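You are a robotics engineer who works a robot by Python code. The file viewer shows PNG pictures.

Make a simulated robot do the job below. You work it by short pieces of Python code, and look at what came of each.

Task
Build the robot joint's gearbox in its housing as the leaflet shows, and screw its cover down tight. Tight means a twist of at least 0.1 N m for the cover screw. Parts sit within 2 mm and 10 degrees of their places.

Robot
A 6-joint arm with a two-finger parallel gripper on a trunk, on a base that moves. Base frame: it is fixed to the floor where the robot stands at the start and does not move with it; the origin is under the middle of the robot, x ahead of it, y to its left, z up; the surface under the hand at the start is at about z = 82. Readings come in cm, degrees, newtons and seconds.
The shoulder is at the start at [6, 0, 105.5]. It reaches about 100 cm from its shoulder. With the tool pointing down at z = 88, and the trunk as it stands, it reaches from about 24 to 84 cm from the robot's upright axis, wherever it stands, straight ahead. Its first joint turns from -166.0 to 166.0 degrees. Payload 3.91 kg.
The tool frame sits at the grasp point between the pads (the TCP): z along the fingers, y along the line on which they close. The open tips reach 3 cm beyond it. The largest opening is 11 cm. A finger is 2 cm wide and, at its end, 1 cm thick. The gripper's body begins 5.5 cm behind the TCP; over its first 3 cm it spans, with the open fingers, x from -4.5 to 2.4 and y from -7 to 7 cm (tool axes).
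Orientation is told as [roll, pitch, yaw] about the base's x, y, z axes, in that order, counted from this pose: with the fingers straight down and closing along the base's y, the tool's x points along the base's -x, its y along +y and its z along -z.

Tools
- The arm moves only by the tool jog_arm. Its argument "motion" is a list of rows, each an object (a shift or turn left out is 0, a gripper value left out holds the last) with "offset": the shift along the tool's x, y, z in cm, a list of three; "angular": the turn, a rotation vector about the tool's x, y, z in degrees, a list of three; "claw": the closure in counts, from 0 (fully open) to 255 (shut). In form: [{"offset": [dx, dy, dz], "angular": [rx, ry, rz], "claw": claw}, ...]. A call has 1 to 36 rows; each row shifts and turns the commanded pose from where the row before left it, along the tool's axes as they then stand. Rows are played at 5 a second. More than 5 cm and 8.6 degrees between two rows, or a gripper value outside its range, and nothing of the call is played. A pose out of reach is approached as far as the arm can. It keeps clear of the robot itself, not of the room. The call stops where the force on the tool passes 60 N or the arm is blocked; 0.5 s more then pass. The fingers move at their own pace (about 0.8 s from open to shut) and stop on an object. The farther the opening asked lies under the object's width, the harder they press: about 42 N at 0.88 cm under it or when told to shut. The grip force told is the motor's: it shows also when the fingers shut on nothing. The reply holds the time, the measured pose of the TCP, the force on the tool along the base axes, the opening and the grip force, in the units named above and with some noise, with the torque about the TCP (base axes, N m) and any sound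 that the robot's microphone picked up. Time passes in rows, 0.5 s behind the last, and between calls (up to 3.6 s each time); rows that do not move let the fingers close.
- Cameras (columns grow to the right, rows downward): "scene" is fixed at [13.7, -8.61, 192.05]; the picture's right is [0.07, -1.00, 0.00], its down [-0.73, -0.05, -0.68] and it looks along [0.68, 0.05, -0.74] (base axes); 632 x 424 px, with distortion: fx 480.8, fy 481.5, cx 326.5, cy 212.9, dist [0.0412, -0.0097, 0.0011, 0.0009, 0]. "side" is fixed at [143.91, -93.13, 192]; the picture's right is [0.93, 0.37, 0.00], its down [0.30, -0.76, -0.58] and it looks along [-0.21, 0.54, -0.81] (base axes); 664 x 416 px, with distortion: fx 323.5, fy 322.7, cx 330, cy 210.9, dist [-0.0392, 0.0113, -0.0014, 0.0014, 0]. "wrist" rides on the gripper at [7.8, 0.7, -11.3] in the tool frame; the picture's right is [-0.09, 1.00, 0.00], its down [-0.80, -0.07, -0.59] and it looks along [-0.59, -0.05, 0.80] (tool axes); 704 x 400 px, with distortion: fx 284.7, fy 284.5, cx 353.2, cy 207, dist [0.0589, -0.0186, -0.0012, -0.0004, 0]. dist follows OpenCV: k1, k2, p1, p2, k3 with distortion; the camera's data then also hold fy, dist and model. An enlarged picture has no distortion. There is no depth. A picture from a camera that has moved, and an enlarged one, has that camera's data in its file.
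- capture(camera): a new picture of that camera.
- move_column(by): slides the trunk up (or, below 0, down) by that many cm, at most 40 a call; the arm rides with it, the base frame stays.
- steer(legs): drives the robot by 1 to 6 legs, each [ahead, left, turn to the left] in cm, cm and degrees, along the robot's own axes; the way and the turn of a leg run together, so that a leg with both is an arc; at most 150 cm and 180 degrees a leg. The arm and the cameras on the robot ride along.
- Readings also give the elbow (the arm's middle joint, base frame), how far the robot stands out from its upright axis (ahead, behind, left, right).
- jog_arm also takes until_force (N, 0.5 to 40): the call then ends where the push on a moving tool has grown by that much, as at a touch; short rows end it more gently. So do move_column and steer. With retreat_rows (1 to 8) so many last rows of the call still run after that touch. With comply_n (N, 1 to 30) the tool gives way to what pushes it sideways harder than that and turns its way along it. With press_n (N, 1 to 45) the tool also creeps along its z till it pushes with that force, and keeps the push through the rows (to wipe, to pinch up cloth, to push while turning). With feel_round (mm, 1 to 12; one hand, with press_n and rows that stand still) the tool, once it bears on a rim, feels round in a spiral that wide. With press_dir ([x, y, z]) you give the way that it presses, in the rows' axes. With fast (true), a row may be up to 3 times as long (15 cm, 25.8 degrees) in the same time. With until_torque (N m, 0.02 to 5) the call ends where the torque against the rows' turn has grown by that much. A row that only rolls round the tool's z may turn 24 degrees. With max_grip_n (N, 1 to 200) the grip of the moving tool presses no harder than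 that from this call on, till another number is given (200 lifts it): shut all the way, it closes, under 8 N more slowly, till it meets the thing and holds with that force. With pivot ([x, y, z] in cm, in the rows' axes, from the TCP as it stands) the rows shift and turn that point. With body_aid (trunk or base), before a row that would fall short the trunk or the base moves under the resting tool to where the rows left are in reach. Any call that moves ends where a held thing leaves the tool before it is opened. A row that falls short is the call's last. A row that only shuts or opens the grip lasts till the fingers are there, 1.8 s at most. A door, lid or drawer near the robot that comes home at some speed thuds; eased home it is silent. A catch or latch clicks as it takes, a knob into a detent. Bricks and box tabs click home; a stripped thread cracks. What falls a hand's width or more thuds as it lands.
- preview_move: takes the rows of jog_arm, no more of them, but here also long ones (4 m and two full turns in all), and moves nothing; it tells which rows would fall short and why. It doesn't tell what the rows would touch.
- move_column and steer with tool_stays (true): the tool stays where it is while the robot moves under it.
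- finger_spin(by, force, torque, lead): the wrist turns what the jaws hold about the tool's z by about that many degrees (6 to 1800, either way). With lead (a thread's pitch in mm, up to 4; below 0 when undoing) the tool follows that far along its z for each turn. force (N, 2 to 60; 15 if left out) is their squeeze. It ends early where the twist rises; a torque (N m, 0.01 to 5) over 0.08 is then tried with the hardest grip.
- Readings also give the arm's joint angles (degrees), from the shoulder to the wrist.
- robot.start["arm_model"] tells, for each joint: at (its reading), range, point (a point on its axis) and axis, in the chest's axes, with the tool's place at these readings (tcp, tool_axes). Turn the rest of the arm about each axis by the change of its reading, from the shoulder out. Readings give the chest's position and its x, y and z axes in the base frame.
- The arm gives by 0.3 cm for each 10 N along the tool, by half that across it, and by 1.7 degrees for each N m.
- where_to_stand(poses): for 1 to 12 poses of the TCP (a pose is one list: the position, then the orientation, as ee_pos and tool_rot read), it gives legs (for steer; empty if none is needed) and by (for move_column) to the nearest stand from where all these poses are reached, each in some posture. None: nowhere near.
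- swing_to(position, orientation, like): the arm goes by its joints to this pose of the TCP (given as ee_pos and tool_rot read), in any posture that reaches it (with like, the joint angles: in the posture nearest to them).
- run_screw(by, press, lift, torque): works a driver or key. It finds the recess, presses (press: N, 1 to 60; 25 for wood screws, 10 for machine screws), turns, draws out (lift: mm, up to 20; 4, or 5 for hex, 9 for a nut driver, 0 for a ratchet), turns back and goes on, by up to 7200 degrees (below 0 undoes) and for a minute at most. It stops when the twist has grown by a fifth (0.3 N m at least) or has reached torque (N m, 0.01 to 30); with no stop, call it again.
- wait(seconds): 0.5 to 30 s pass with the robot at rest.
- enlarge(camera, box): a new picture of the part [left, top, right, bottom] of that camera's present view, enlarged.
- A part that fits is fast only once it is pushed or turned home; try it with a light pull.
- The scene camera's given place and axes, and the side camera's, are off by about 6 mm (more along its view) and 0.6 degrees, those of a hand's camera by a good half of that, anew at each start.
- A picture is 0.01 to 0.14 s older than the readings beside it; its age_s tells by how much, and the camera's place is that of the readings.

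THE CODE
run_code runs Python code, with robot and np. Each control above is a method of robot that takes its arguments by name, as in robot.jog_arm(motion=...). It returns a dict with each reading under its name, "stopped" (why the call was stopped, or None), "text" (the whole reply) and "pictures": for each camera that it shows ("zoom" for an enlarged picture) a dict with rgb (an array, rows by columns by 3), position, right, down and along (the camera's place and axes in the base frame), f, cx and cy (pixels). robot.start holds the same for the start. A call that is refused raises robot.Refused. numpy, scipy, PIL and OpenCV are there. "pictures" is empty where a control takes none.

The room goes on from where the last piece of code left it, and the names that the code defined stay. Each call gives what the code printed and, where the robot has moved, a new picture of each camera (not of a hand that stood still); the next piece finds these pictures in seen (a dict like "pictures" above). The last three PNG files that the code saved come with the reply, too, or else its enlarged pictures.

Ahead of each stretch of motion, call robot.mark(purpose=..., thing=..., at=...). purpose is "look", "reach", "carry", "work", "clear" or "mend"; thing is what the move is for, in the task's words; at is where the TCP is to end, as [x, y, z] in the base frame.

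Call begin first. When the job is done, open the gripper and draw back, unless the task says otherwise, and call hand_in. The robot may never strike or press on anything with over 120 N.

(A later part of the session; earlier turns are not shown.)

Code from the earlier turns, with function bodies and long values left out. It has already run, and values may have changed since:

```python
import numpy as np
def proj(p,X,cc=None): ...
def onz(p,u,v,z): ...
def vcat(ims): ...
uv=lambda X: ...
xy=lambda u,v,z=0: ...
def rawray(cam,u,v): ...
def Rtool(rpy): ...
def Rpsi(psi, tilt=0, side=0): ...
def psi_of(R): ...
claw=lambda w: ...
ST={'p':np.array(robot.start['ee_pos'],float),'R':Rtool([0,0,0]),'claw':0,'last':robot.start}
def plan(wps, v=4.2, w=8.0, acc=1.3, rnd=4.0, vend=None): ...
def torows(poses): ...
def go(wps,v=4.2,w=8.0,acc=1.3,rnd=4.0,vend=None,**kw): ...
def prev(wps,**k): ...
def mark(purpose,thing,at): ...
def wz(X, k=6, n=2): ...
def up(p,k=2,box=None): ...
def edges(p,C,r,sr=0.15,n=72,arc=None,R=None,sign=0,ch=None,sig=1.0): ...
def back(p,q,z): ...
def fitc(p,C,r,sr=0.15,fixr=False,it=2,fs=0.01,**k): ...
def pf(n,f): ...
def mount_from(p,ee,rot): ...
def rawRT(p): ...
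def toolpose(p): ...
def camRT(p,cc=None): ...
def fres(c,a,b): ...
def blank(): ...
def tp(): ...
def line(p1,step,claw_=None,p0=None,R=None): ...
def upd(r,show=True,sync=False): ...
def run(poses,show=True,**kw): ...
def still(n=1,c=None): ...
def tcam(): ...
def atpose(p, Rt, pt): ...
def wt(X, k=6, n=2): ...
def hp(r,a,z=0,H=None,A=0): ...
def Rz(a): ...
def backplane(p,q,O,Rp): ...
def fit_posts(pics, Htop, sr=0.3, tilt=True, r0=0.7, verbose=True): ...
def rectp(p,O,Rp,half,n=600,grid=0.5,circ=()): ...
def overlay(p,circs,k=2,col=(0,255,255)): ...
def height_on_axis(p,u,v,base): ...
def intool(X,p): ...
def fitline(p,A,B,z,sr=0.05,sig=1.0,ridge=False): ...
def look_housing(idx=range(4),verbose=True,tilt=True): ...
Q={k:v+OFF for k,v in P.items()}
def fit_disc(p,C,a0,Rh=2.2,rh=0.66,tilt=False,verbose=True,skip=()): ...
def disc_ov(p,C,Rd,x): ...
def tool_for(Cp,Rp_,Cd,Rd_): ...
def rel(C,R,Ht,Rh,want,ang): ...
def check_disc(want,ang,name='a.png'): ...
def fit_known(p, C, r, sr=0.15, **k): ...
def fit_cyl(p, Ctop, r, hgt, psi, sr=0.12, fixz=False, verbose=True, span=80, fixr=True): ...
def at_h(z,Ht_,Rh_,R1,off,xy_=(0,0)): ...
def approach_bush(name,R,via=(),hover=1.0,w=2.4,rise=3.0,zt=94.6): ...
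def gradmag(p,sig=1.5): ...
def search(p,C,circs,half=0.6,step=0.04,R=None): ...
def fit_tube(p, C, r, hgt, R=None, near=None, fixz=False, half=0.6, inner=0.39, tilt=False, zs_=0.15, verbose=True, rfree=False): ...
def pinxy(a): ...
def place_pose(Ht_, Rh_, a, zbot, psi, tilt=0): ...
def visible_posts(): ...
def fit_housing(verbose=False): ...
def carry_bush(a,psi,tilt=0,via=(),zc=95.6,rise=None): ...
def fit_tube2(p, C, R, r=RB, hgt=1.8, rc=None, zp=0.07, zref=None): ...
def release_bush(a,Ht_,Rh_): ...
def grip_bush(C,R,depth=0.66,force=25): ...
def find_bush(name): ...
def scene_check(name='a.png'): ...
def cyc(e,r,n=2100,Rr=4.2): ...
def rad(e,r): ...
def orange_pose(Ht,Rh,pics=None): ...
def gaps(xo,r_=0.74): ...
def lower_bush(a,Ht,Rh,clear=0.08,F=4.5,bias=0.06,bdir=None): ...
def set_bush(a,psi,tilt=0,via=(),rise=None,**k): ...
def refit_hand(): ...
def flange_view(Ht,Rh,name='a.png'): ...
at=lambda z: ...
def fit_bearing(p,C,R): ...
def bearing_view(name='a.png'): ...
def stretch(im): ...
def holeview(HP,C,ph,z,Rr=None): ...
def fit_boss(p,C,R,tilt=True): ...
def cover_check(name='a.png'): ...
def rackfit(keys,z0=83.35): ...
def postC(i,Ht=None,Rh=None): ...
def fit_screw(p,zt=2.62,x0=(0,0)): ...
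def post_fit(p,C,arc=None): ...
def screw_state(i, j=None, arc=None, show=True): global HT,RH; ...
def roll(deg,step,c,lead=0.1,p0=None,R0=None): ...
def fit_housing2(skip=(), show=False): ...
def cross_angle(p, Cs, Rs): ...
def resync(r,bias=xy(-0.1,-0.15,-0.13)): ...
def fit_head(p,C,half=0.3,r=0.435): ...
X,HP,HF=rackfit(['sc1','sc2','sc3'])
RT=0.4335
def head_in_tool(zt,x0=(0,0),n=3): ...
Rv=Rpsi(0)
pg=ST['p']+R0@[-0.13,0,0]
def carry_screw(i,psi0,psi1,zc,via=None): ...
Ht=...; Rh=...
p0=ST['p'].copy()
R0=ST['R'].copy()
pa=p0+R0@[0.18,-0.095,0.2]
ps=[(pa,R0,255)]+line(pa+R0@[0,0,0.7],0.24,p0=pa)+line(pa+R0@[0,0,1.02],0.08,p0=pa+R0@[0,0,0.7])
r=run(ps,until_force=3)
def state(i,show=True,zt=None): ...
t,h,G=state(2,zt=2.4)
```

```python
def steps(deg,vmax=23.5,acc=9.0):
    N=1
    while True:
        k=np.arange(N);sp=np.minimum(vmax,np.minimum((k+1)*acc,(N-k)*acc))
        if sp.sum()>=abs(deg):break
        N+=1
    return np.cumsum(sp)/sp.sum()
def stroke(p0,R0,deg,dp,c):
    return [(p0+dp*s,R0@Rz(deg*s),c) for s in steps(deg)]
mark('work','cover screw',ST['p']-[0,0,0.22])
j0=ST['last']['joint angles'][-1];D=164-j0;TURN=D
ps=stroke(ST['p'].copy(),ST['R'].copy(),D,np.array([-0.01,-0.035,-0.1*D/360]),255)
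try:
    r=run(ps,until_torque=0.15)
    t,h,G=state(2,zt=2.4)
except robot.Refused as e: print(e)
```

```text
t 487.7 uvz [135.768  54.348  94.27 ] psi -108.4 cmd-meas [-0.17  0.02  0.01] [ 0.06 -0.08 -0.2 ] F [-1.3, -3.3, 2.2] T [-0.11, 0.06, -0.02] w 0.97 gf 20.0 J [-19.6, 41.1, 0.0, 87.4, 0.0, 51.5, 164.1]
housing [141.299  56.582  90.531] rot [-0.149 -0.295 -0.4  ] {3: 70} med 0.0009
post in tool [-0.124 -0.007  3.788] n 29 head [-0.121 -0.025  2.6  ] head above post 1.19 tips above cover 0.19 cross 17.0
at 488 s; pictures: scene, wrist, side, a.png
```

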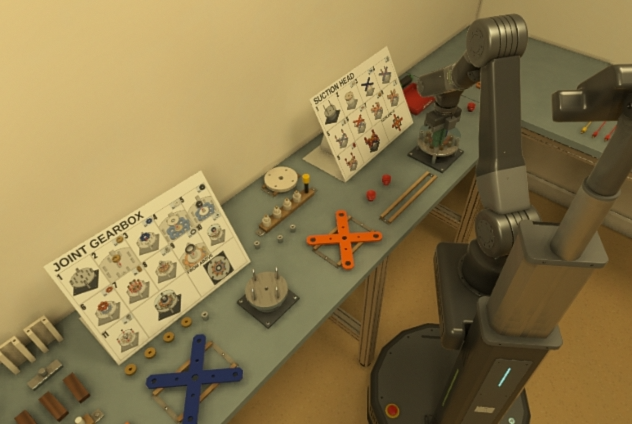

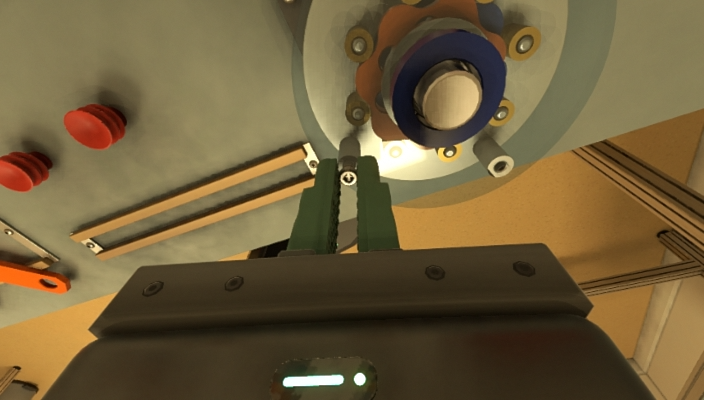

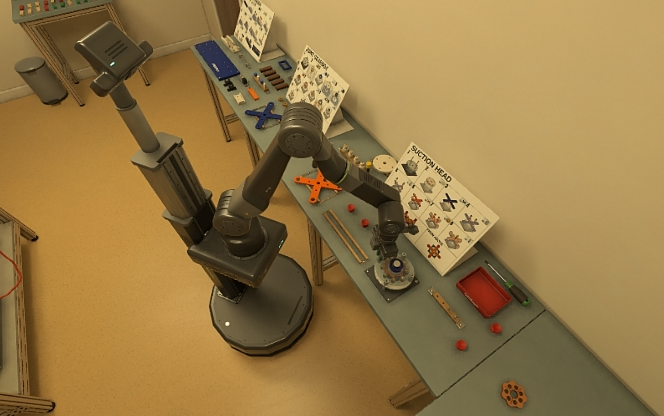

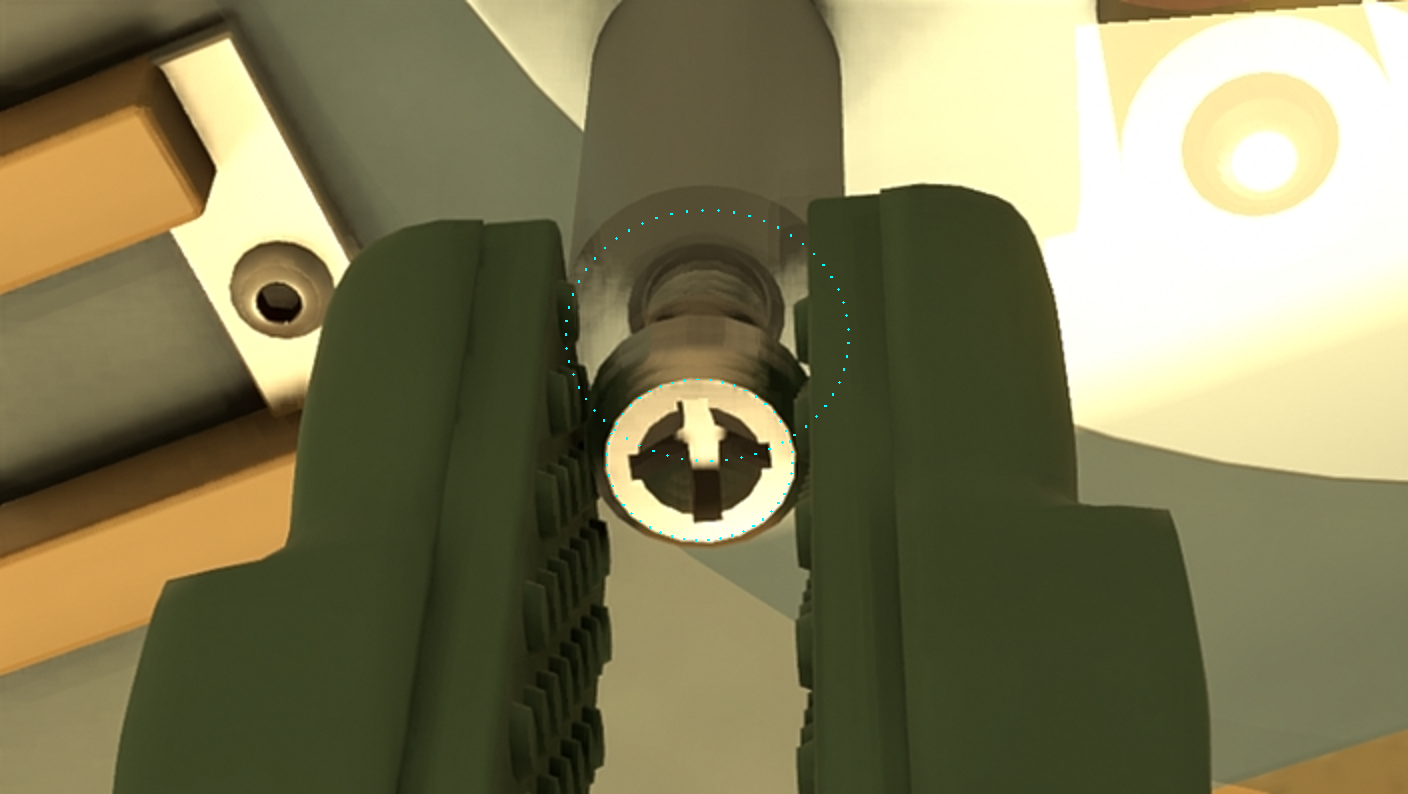

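```python
def cycle(D,dz_back=0.09,dxy=(0,0),fwd=None,grip=0.68,**kw):
    p0=ST['p'].copy();R0=ST['R'].copy();fwd=D if fwd is None else fwd
    ps=[(p0,R0,claw(1.6))]+stroke(p0,R0,-D,np.array([dxy[0],dxy[1],dz_back]),claw(1.6))
    p1,R1=ps[-1][:2]
    ps+=[(p1,R1,claw(grip))]+stroke(p1,R1,fwd,np.array([0,0,-0.1*fwd/360]),claw(grip))
    return run(ps,max_grip_n=200,**kw)
r=cycle(328,0.09,(-0.02,-0.05));TURN+=328
if not r['stopped']:
    Gc=wt(ST['p']+ST['R']@[0,0,3.0],6,3);up(Gc,2).save('a.png')
```

```text
t 496.7 uvz [135.766  54.384  94.26 ] psi -108.5 cmd-meas [-0.15 -0.07  0.02] [ 0.25 -0.19 -0.1 ] F [1.2, -4.8, 0.3] T [-0.08, 0.0, 0.02] w 0.95 gf 23.0 J [-19.8, 41.1, 0.0, 87.5, -0.4, 51.5, 164.5]
at 497 s; pictures: scene, wrist, side, a.png
```

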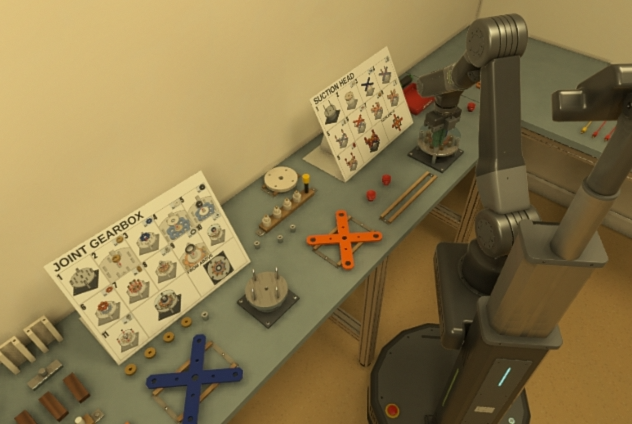

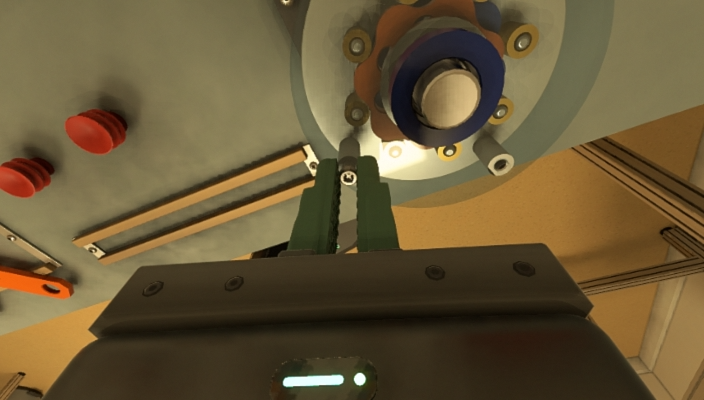

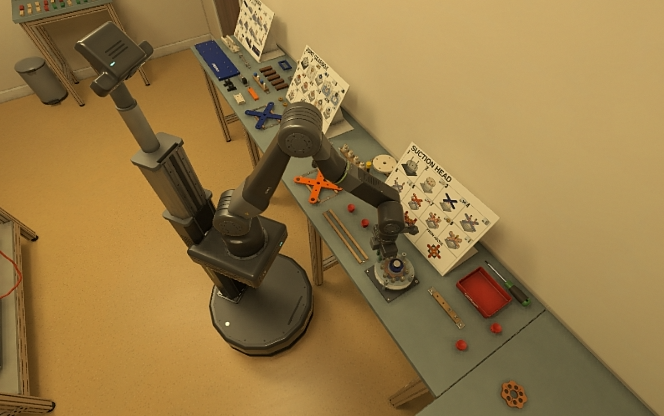

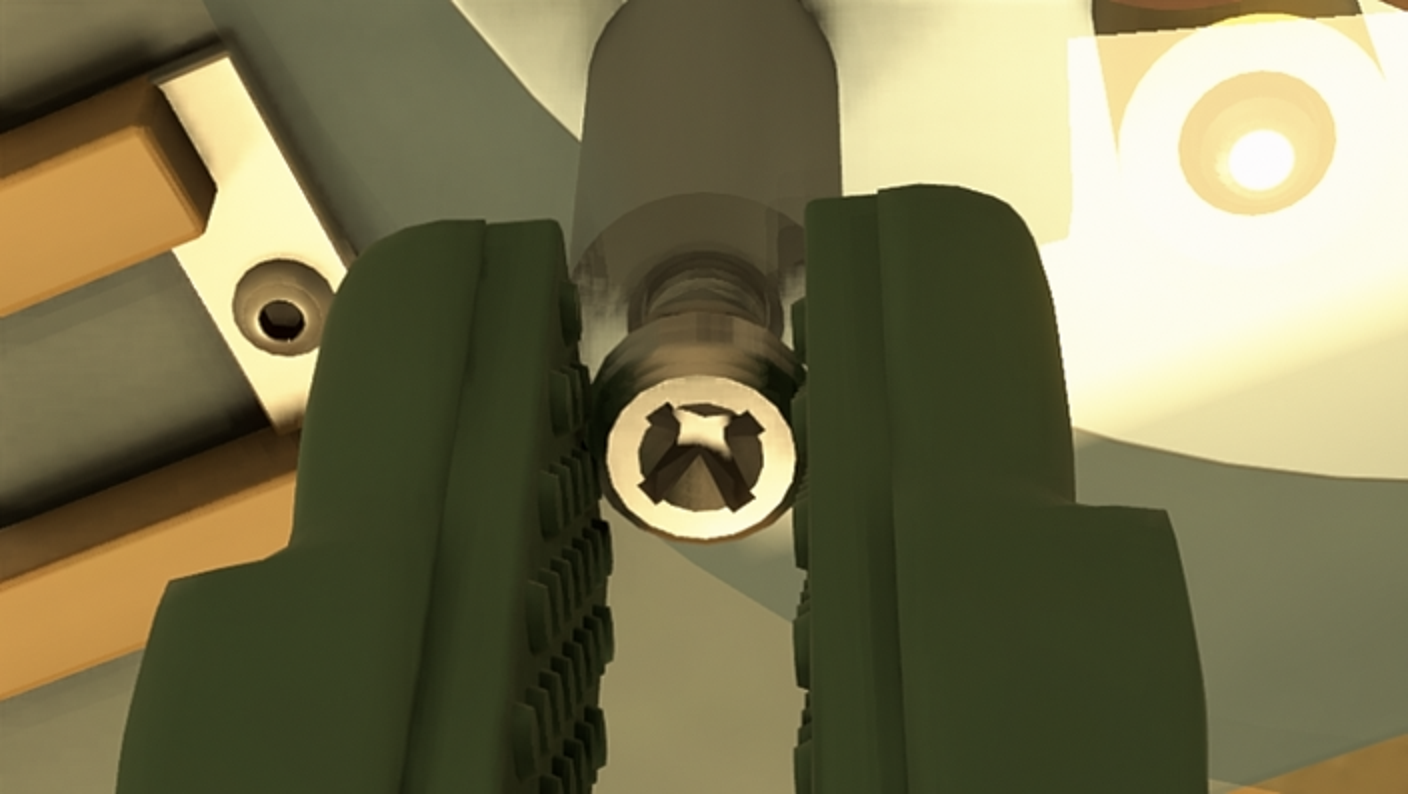

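```python
for k,dz in enumerate([0.09,0.09,0.06]):
    r=cycle(328,dz,(0,-0.02) if k==0 else (0,0));TURN+=328
    if r['stopped'] or abs(r['ft_force'][2])>8: break
Gc=wt(ST['p']+ST['R']@[0,0,3.0],6,3);up(Gc,2).save('a.png');print(TURN)
t,ta,G=head_in_tool(2.6)
```

```text
t 505.4 uvz [135.67   54.413  94.25 ] psi -108.6 cmd-meas [-0.04 -0.12  0.03] [ 0.17 -0.25 -0.  ] F [-0.3, -1.1, 0.1] T [-0.07, -0.06, -0.01] w 0.94 gf 23.5 J [-19.7, 41.2, 0.0, 87.4, -0.3, 51.6, 164.5]
t 513.6 uvz [135.642  54.367  94.29 ] psi -108.3 cmd-meas [-0.02 -0.07 -0.01] [ 0.31 -0.27 -0.3 ] F [0.4, -4.0, 1.8] T [-0.12, 0.0, 0.04] w 1.0 gf 15.8 J [-19.7, 41.2, 0.0, 87.4, -0.3, 51.7, 164.4]
t 523.1 uvz [135.732  54.346  94.16 ] psi -108.4 cmd-meas [-0.11 -0.05  0.09] [ 0.11 -0.16 -0.2 ] F [0.0, -1.9, -0.5] T [-0.05, 0.04, -0.01] w 0.99 gf 22.9 J [-19.7, 41.2, 0.0, 87.4, -0.2, 51.4, 164.2]
1620.6
head in tool [-0.045 -0.006  2.59 ] at assumed depth [-0.051 -0.007  2.6  ] n 72 r 0.4338
at 523 s; pictures: scene, wrist, side, a.png
```

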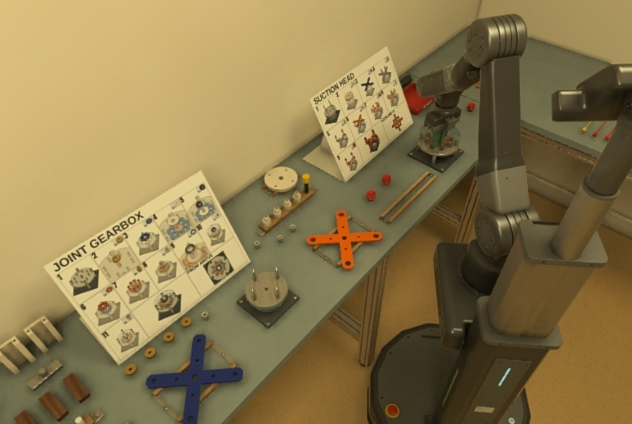

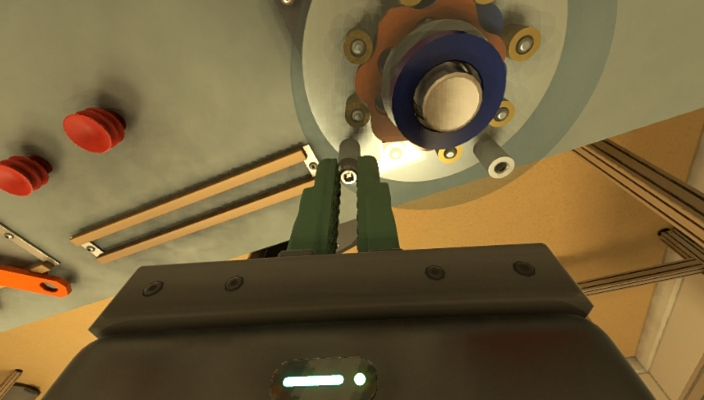

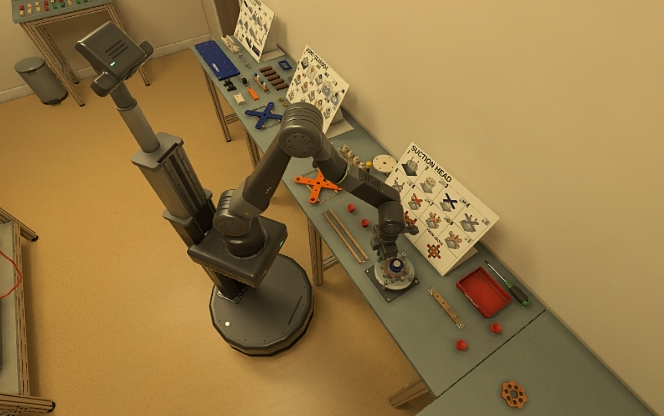

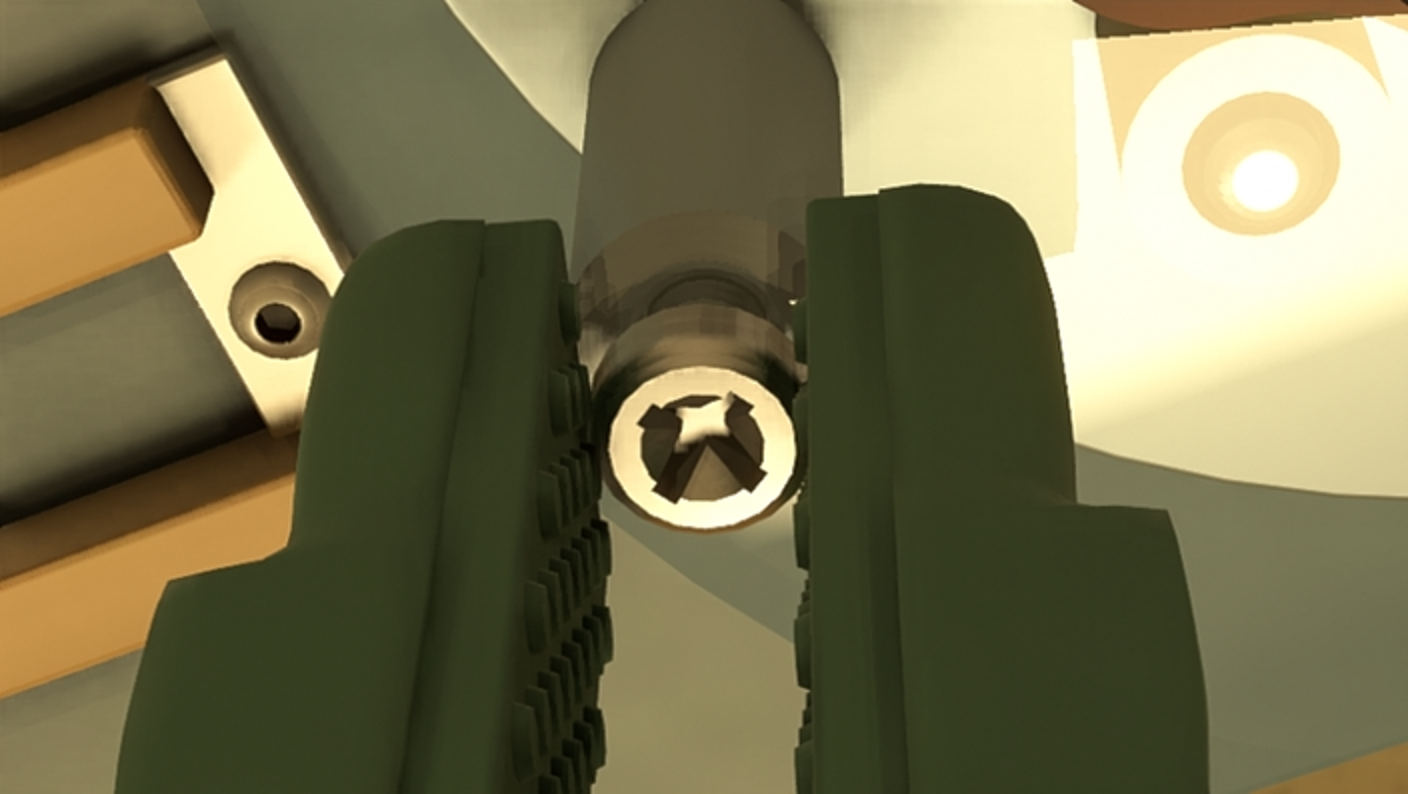

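```python
p0=ST['p'].copy();R0=ST['R'].copy()
ps=[(p0,R0,claw(1.6))]+stroke(p0,R0,-328,np.array([0,-0.01,0.0]),claw(1.6));p1,R1=ps[-1][:2]
ps+=[(p1,R1,255)]+stroke(p1,R1,110,np.array([0,0,0.0]),255)
r=run(ps,max_grip_n=200);TURN+=110
def twist(deg,step,tq,pic=True):
    j0=ST['last']['joint angles'][-1];R0=ST['R'].copy();p0=ST['p'].copy()
    deg=min(deg,170-j0)
    r=run(roll(deg,step,255,0),until_torque=tq)
    d=r['joint angles'][-1]-j0;ST['R']=R0@Rz(d);ST['p']=p0
    t,ta,G=head_in_tool(2.62);a=cross_angle(G,G['cp']+G['cR']@ta,None)
    print('hand turned %.1f'%d,'cross %.1f'%a,'cross in hand %.1f'%((a+psi_of(ST['R']))%90))
    if pic: up(G,2).save('a.png')
    return r,d,a
t,ta,G=head_in_tool(2.62);a=cross_angle(G,G['cp']+G['cR']@ta,None);print('cross %.1f'%a,'cross in hand %.1f'%((a+psi_of(ST['R']))%90))
r,d,a=twist(150,6,0.04);TURN+=d;print(TURN)
```

```text
t 529.3 uvz [135.66   54.243  94.14 ] psi 109.4 cmd-meas [-0.03  0.05  0.11] [ 0.45 -0.24  0.  ] F [-3.4, -4.5, -0.3] T [-0.08, 0.05, 0.05] w 0.96 gf 41.6 J [-19.6, 41.3, 0.0, 87.4, -0.3, 51.7, -53.6]
head in tool [-0.062 -0.006  2.616] at assumed depth [-0.064 -0.006  2.62 ] n 52 r 0.4336
cross 80.3 cross in hand 9.7
t 530.4 uvz [135.648  54.259  94.14 ] psi 97.4 cmd-meas [-0.02  0.03  0.11] [ 0.45 -0.45  6.  ] F [-0.9, -2.6, 0.5] T [-0.06, -0.06, -0.01] w 0.96 gf 42.3 J [-19.7, 41.3, 0.0, 87.4, -0.4, 51.9, -41.4]
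['stopped in row 4: the torque grew by the amount asked; the commanded pose is now the measured one']
head in tool [-0.055 -0.007  2.628] at assumed depth [-0.05  -0.006  2.62 ] n 52 r 0.4333
hand turned 12.2 cross 3.4 cross in hand 10.6
1742.8
at 530 s; pictures: scene, wrist, side, a.png
```

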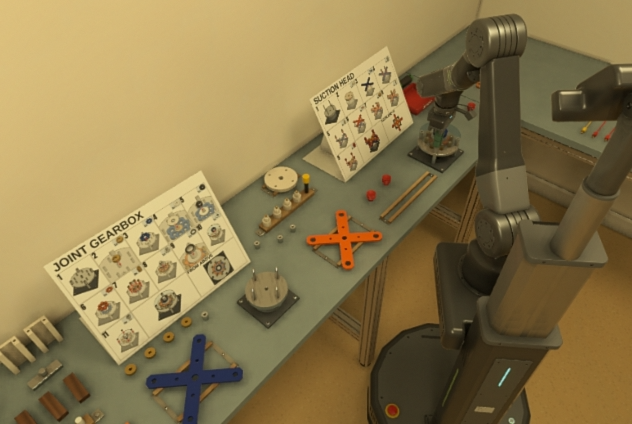

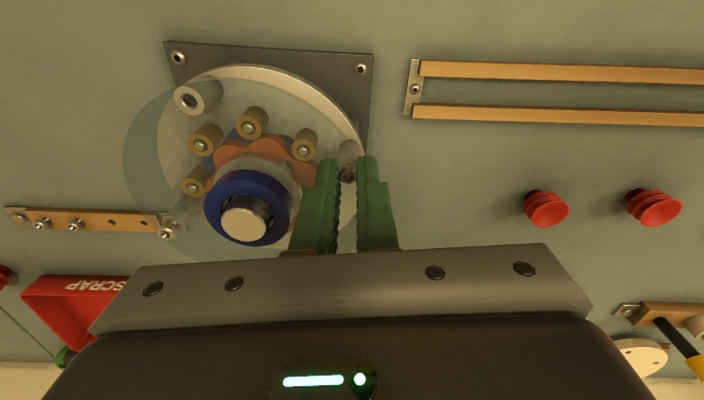

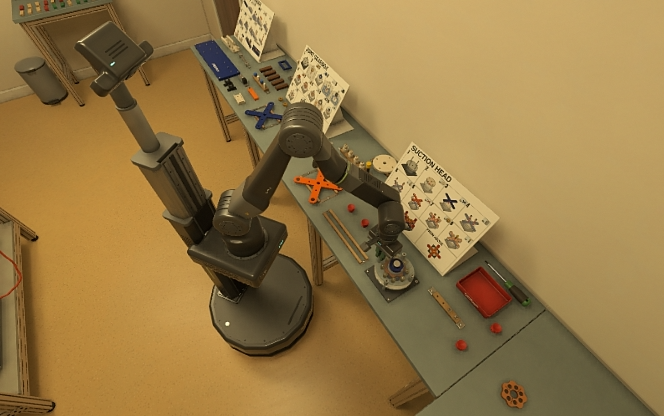

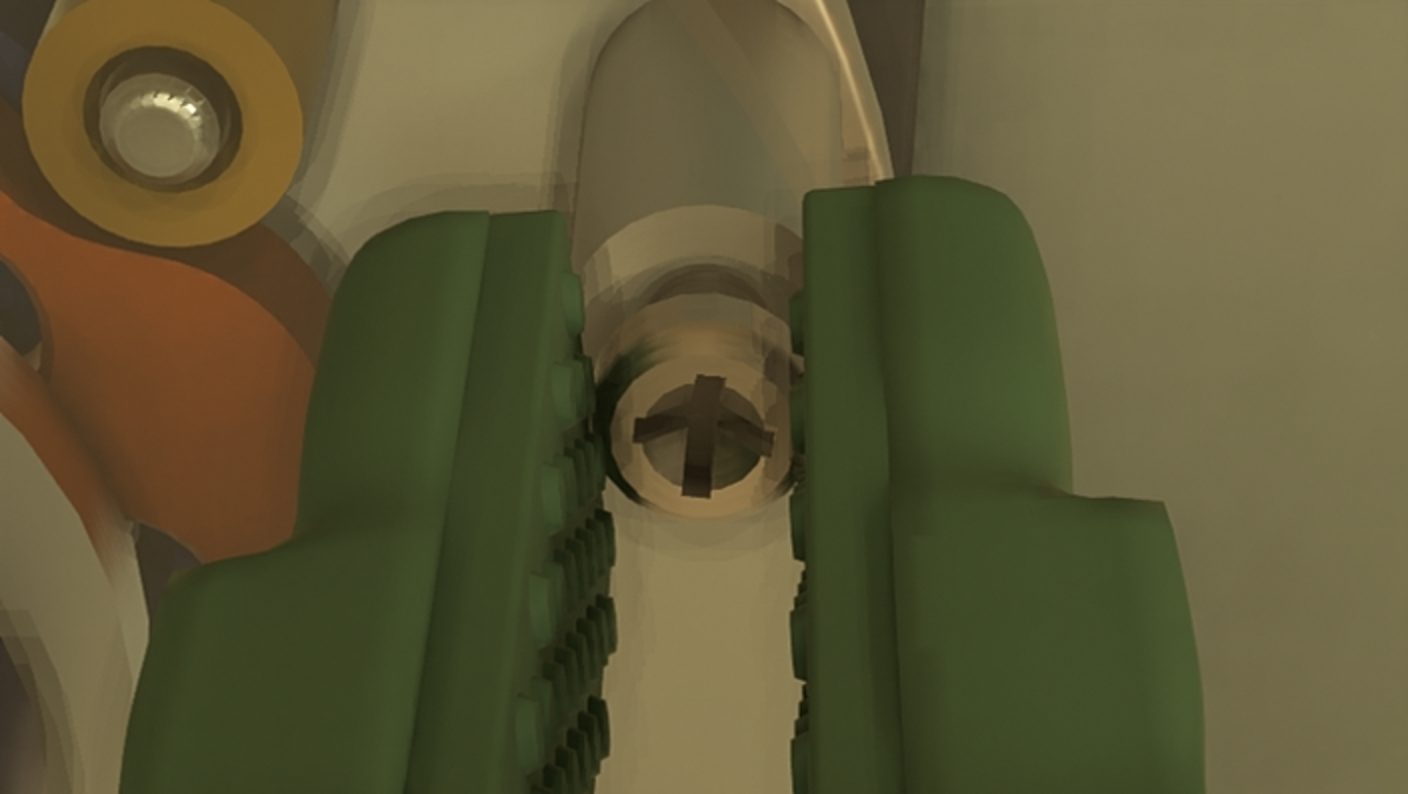

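```python
r,d,a=twist(150,6,0.15);TURN+=d;print(TURN)
```

```text
t 534.3 uvz [135.652  54.187  94.15 ] psi 28.8 cmd-meas [-0.02  0.1   0.1 ] [ 0.39 -0.63 62.4 ] F [-0.8, 1.1, -0.4] T [0.06, -0.01, 0.02] w 0.96 gf 41.7 J [-19.5, 41.4, 0.0, 87.1, 0.3, 52.1, 26.4]
['stopped in row 12: the torque grew by the amount asked; the commanded pose is now the measured one']
head in tool [-0.041 -0.005  2.629] at assumed depth [-0.036 -0.005  2.62 ] n 41 r 0.4332
hand turned 67.8 cross 70.6 cross in hand 10.0
1810.6
at 534 s; pictures: scene, wrist, side, a.png
```

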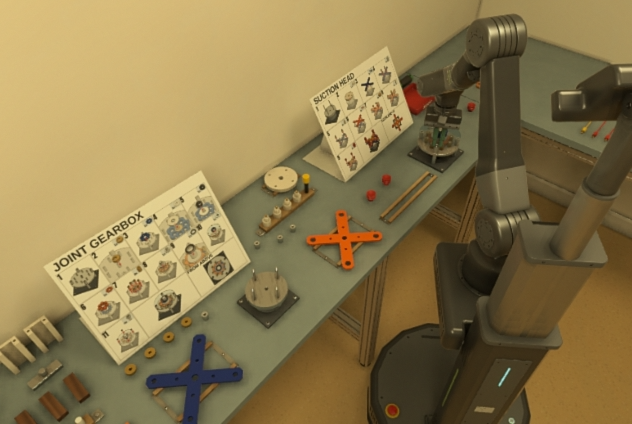

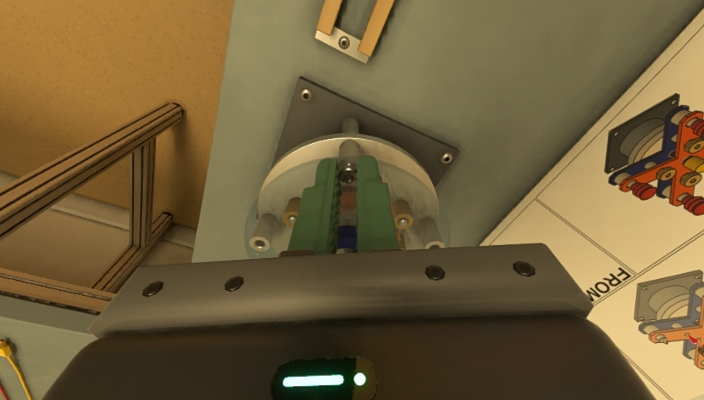

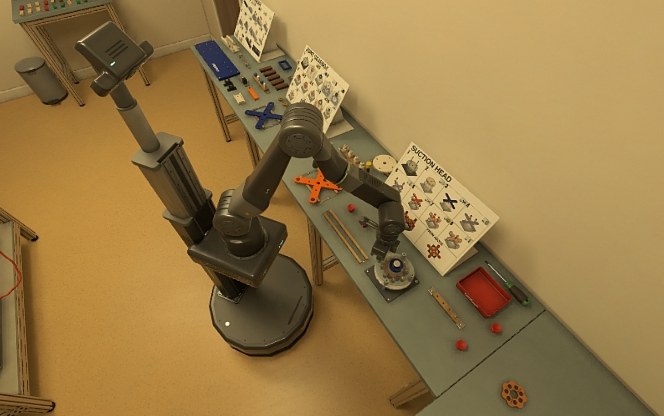

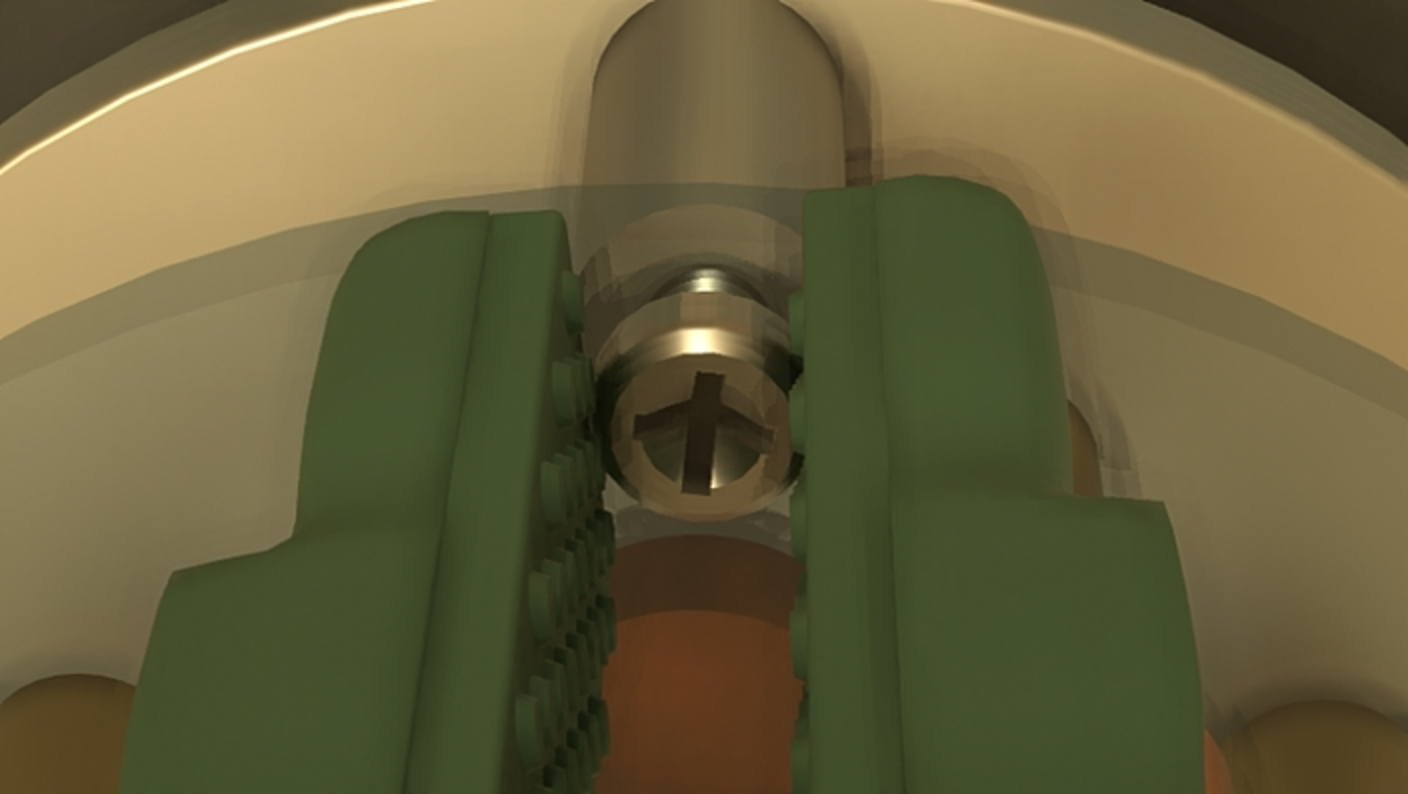

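```python
r,d,a=twist(60,5,0.25);TURN+=d;print(TURN)
```

```text
t 539.1 uvz [135.608  54.379  94.22 ] psi -31.2 cmd-meas [ 0.02 -0.09  0.03] [ 0.28 -0.42  0.6 ] F [2.3, 1.7, 1.9] T [0.07, -0.06, 0.04] w 0.9 gf 41.6 J [-19.7, 41.2, 0.0, 87.4, -0.2, 51.8, 87.1]
head in tool [0.241 0.017 2.241] at assumed depth [ 0.029 -0.002  2.62 ] n 36 r 0.4456
hand turned 60.7 cross 17.8 cross in hand 76.5
1871.3
at 539 s; pictures: scene, wrist, side, a.png
```

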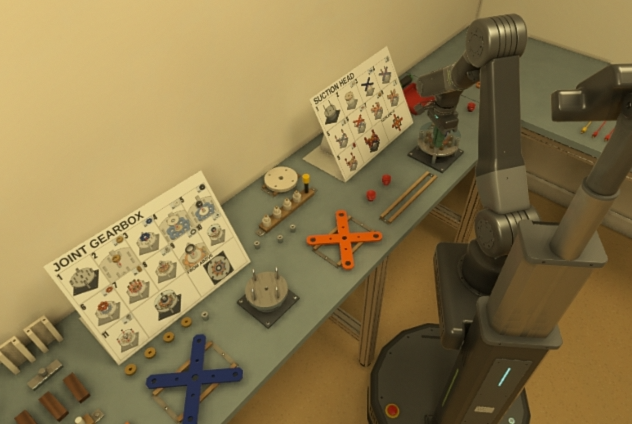

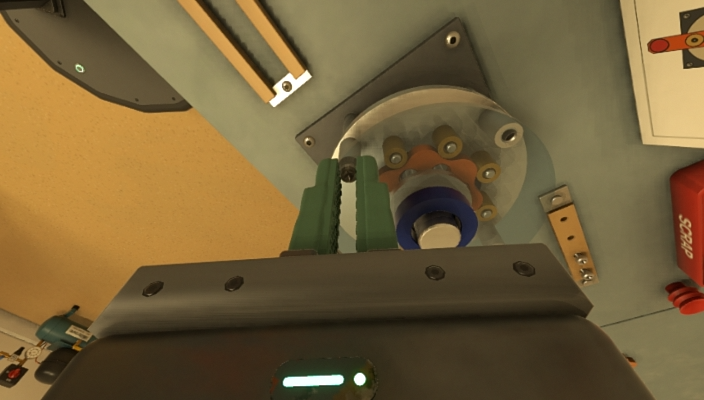

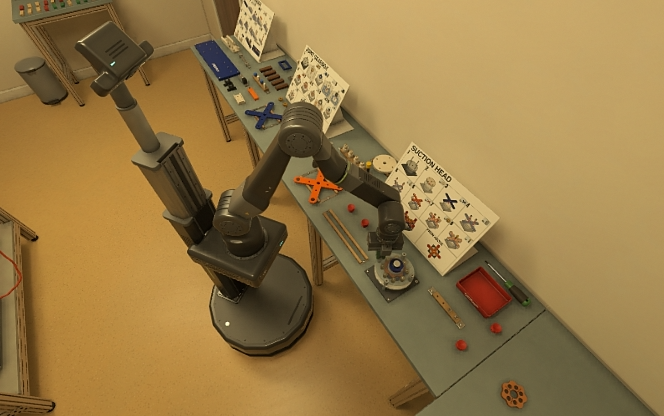

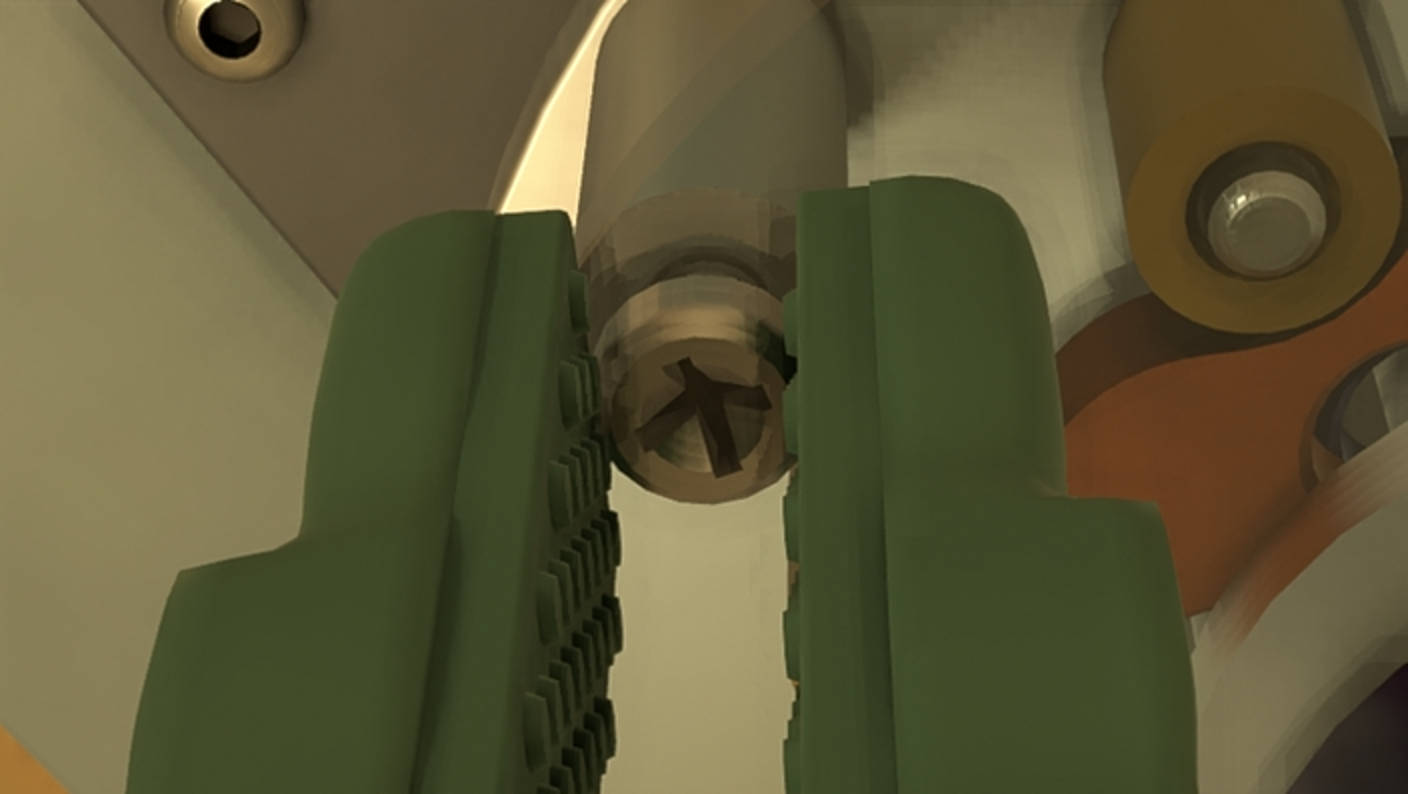

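```python
def fetch(k,psi,zc):
    resync(ST['last'],xy(-0.05,-0.05,0.0))
    p0=ST['p'].copy();R0=ST['R'].copy();ps0=psi_of(R0)
    mark('clear','cover screw',p0+[0,0,1.5])
    run([(p0,R0,claw(1.8))],show=False)
    ph=Q[k]+[0,0,3+0.7]
    mark('reach','cover screw',Q[k]+[0,0,2.45])
    f=lambda s:Rpsi(ps0+(psi-ps0)*s)
    d=ph-p0;d[2]=0
    r=go([(np.r_[p0[:2],zc],f(0.1),None),(np.r_[(p0+d*0.85)[:2],zc],f(0.75),None),(ph,f(1),None)],v=4.2,w=8.3,rnd=4)
    resync(r)
    return r
Q['sc2']=xy(161.80,65.42,83.5);Q['sc3']=xy(164.80,65.40,83.5)
r=fetch('sc2',40,98.0)
t,ta,G=head_in_tool(3.7,n=3);X=G['cp']+G['cR']@t;print(uv(X));up(G,2).save('a.png')
```

```text
t 543.7 uvz [161.81   65.563  86.89 ] psi 40.3 cmd-meas [-0.01 -0.14  0.31] [ 0.13 -0.49 -0.3 ] F [0.0, 0.7, -0.1] T [0.02, -0.04, 0.0] w 1.79 gf 0.0 J [-8.0, 80.2, 0.0, 18.0, 0.0, 82.2, 3.8]
head in tool [-0.136 -0.011  3.35 ] at assumed depth [-0.324 -0.028  3.697] n 59 r 0.4438
[161.802  65.468  83.409]
at 544 s; pictures: scene, wrist, side, a.png
```

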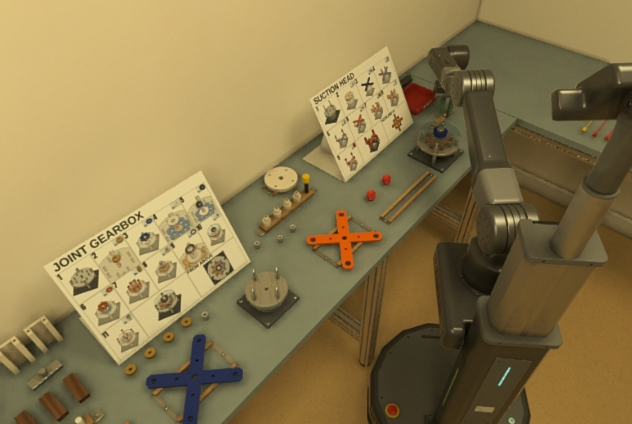

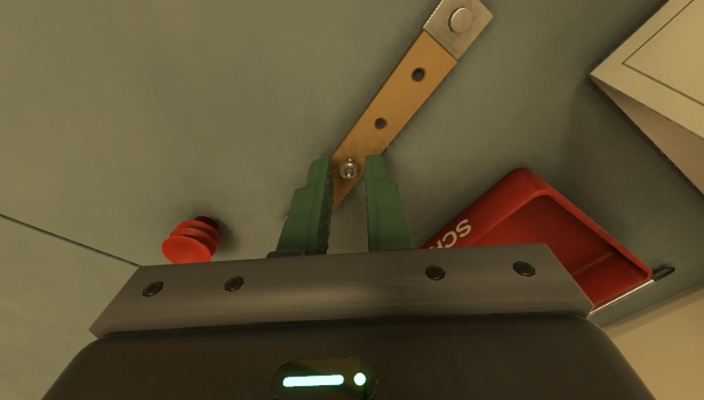

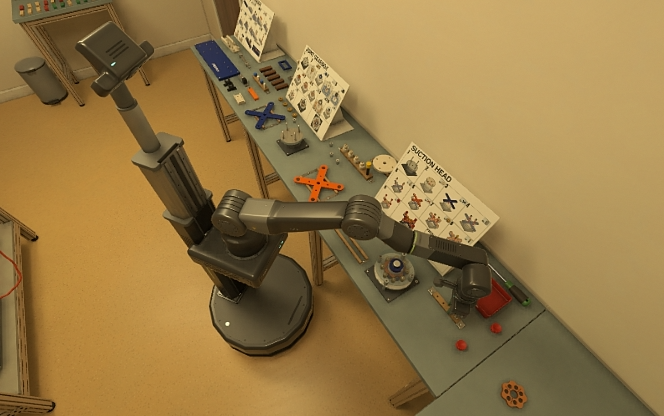

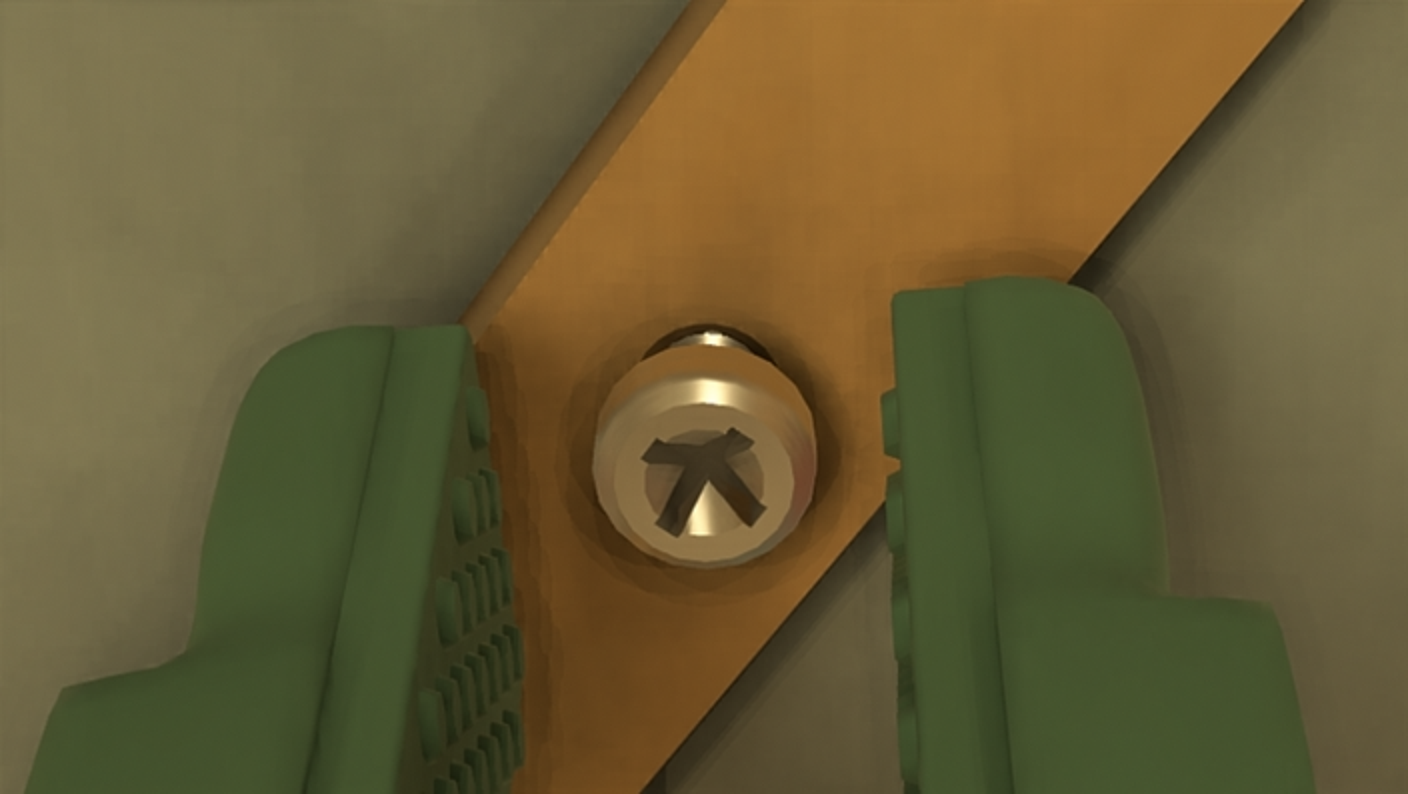

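```python
def descend_on(X,psi,lag=0.07):
    Rv=Rpsi(psi);e=xy(np.cos(np.radians(40)),np.sin(np.radians(40)),0)-xy(0,0,0)
    pg=X+[0,0,2.42]+e*lag
    L=line(pg,0.35);ws=np.linspace(1.7,1.55,len(L))
    r=run([(p,Rv,claw(w)) for (p,R,c),w in zip(L,ws)],until_force=5)
    t,ta,G=head_in_tool(2.42);up(G,2).save('a.png');return r,t,ta
r,t,ta=descend_on(X,40)
```

```text
t 544.9 uvz [162.082  65.666  85.97 ] psi 40.2 cmd-meas [-0.23 -0.15 -0.14] [-0.32  0.38 -0.2 ] F [-0.3, 0.2, 0.6] T [0.02, 0.01, -0.02] w 1.58 gf 0.1 J [-7.8, 80.6, 0.0, 18.5, 0.4, 80.4, 3.5]
head in tool [0.087 0.018 2.447] at assumed depth [0.102 0.019 2.42 ] n 67 r 0.4327
at 545 s; pictures: scene, wrist, side, a.png
```

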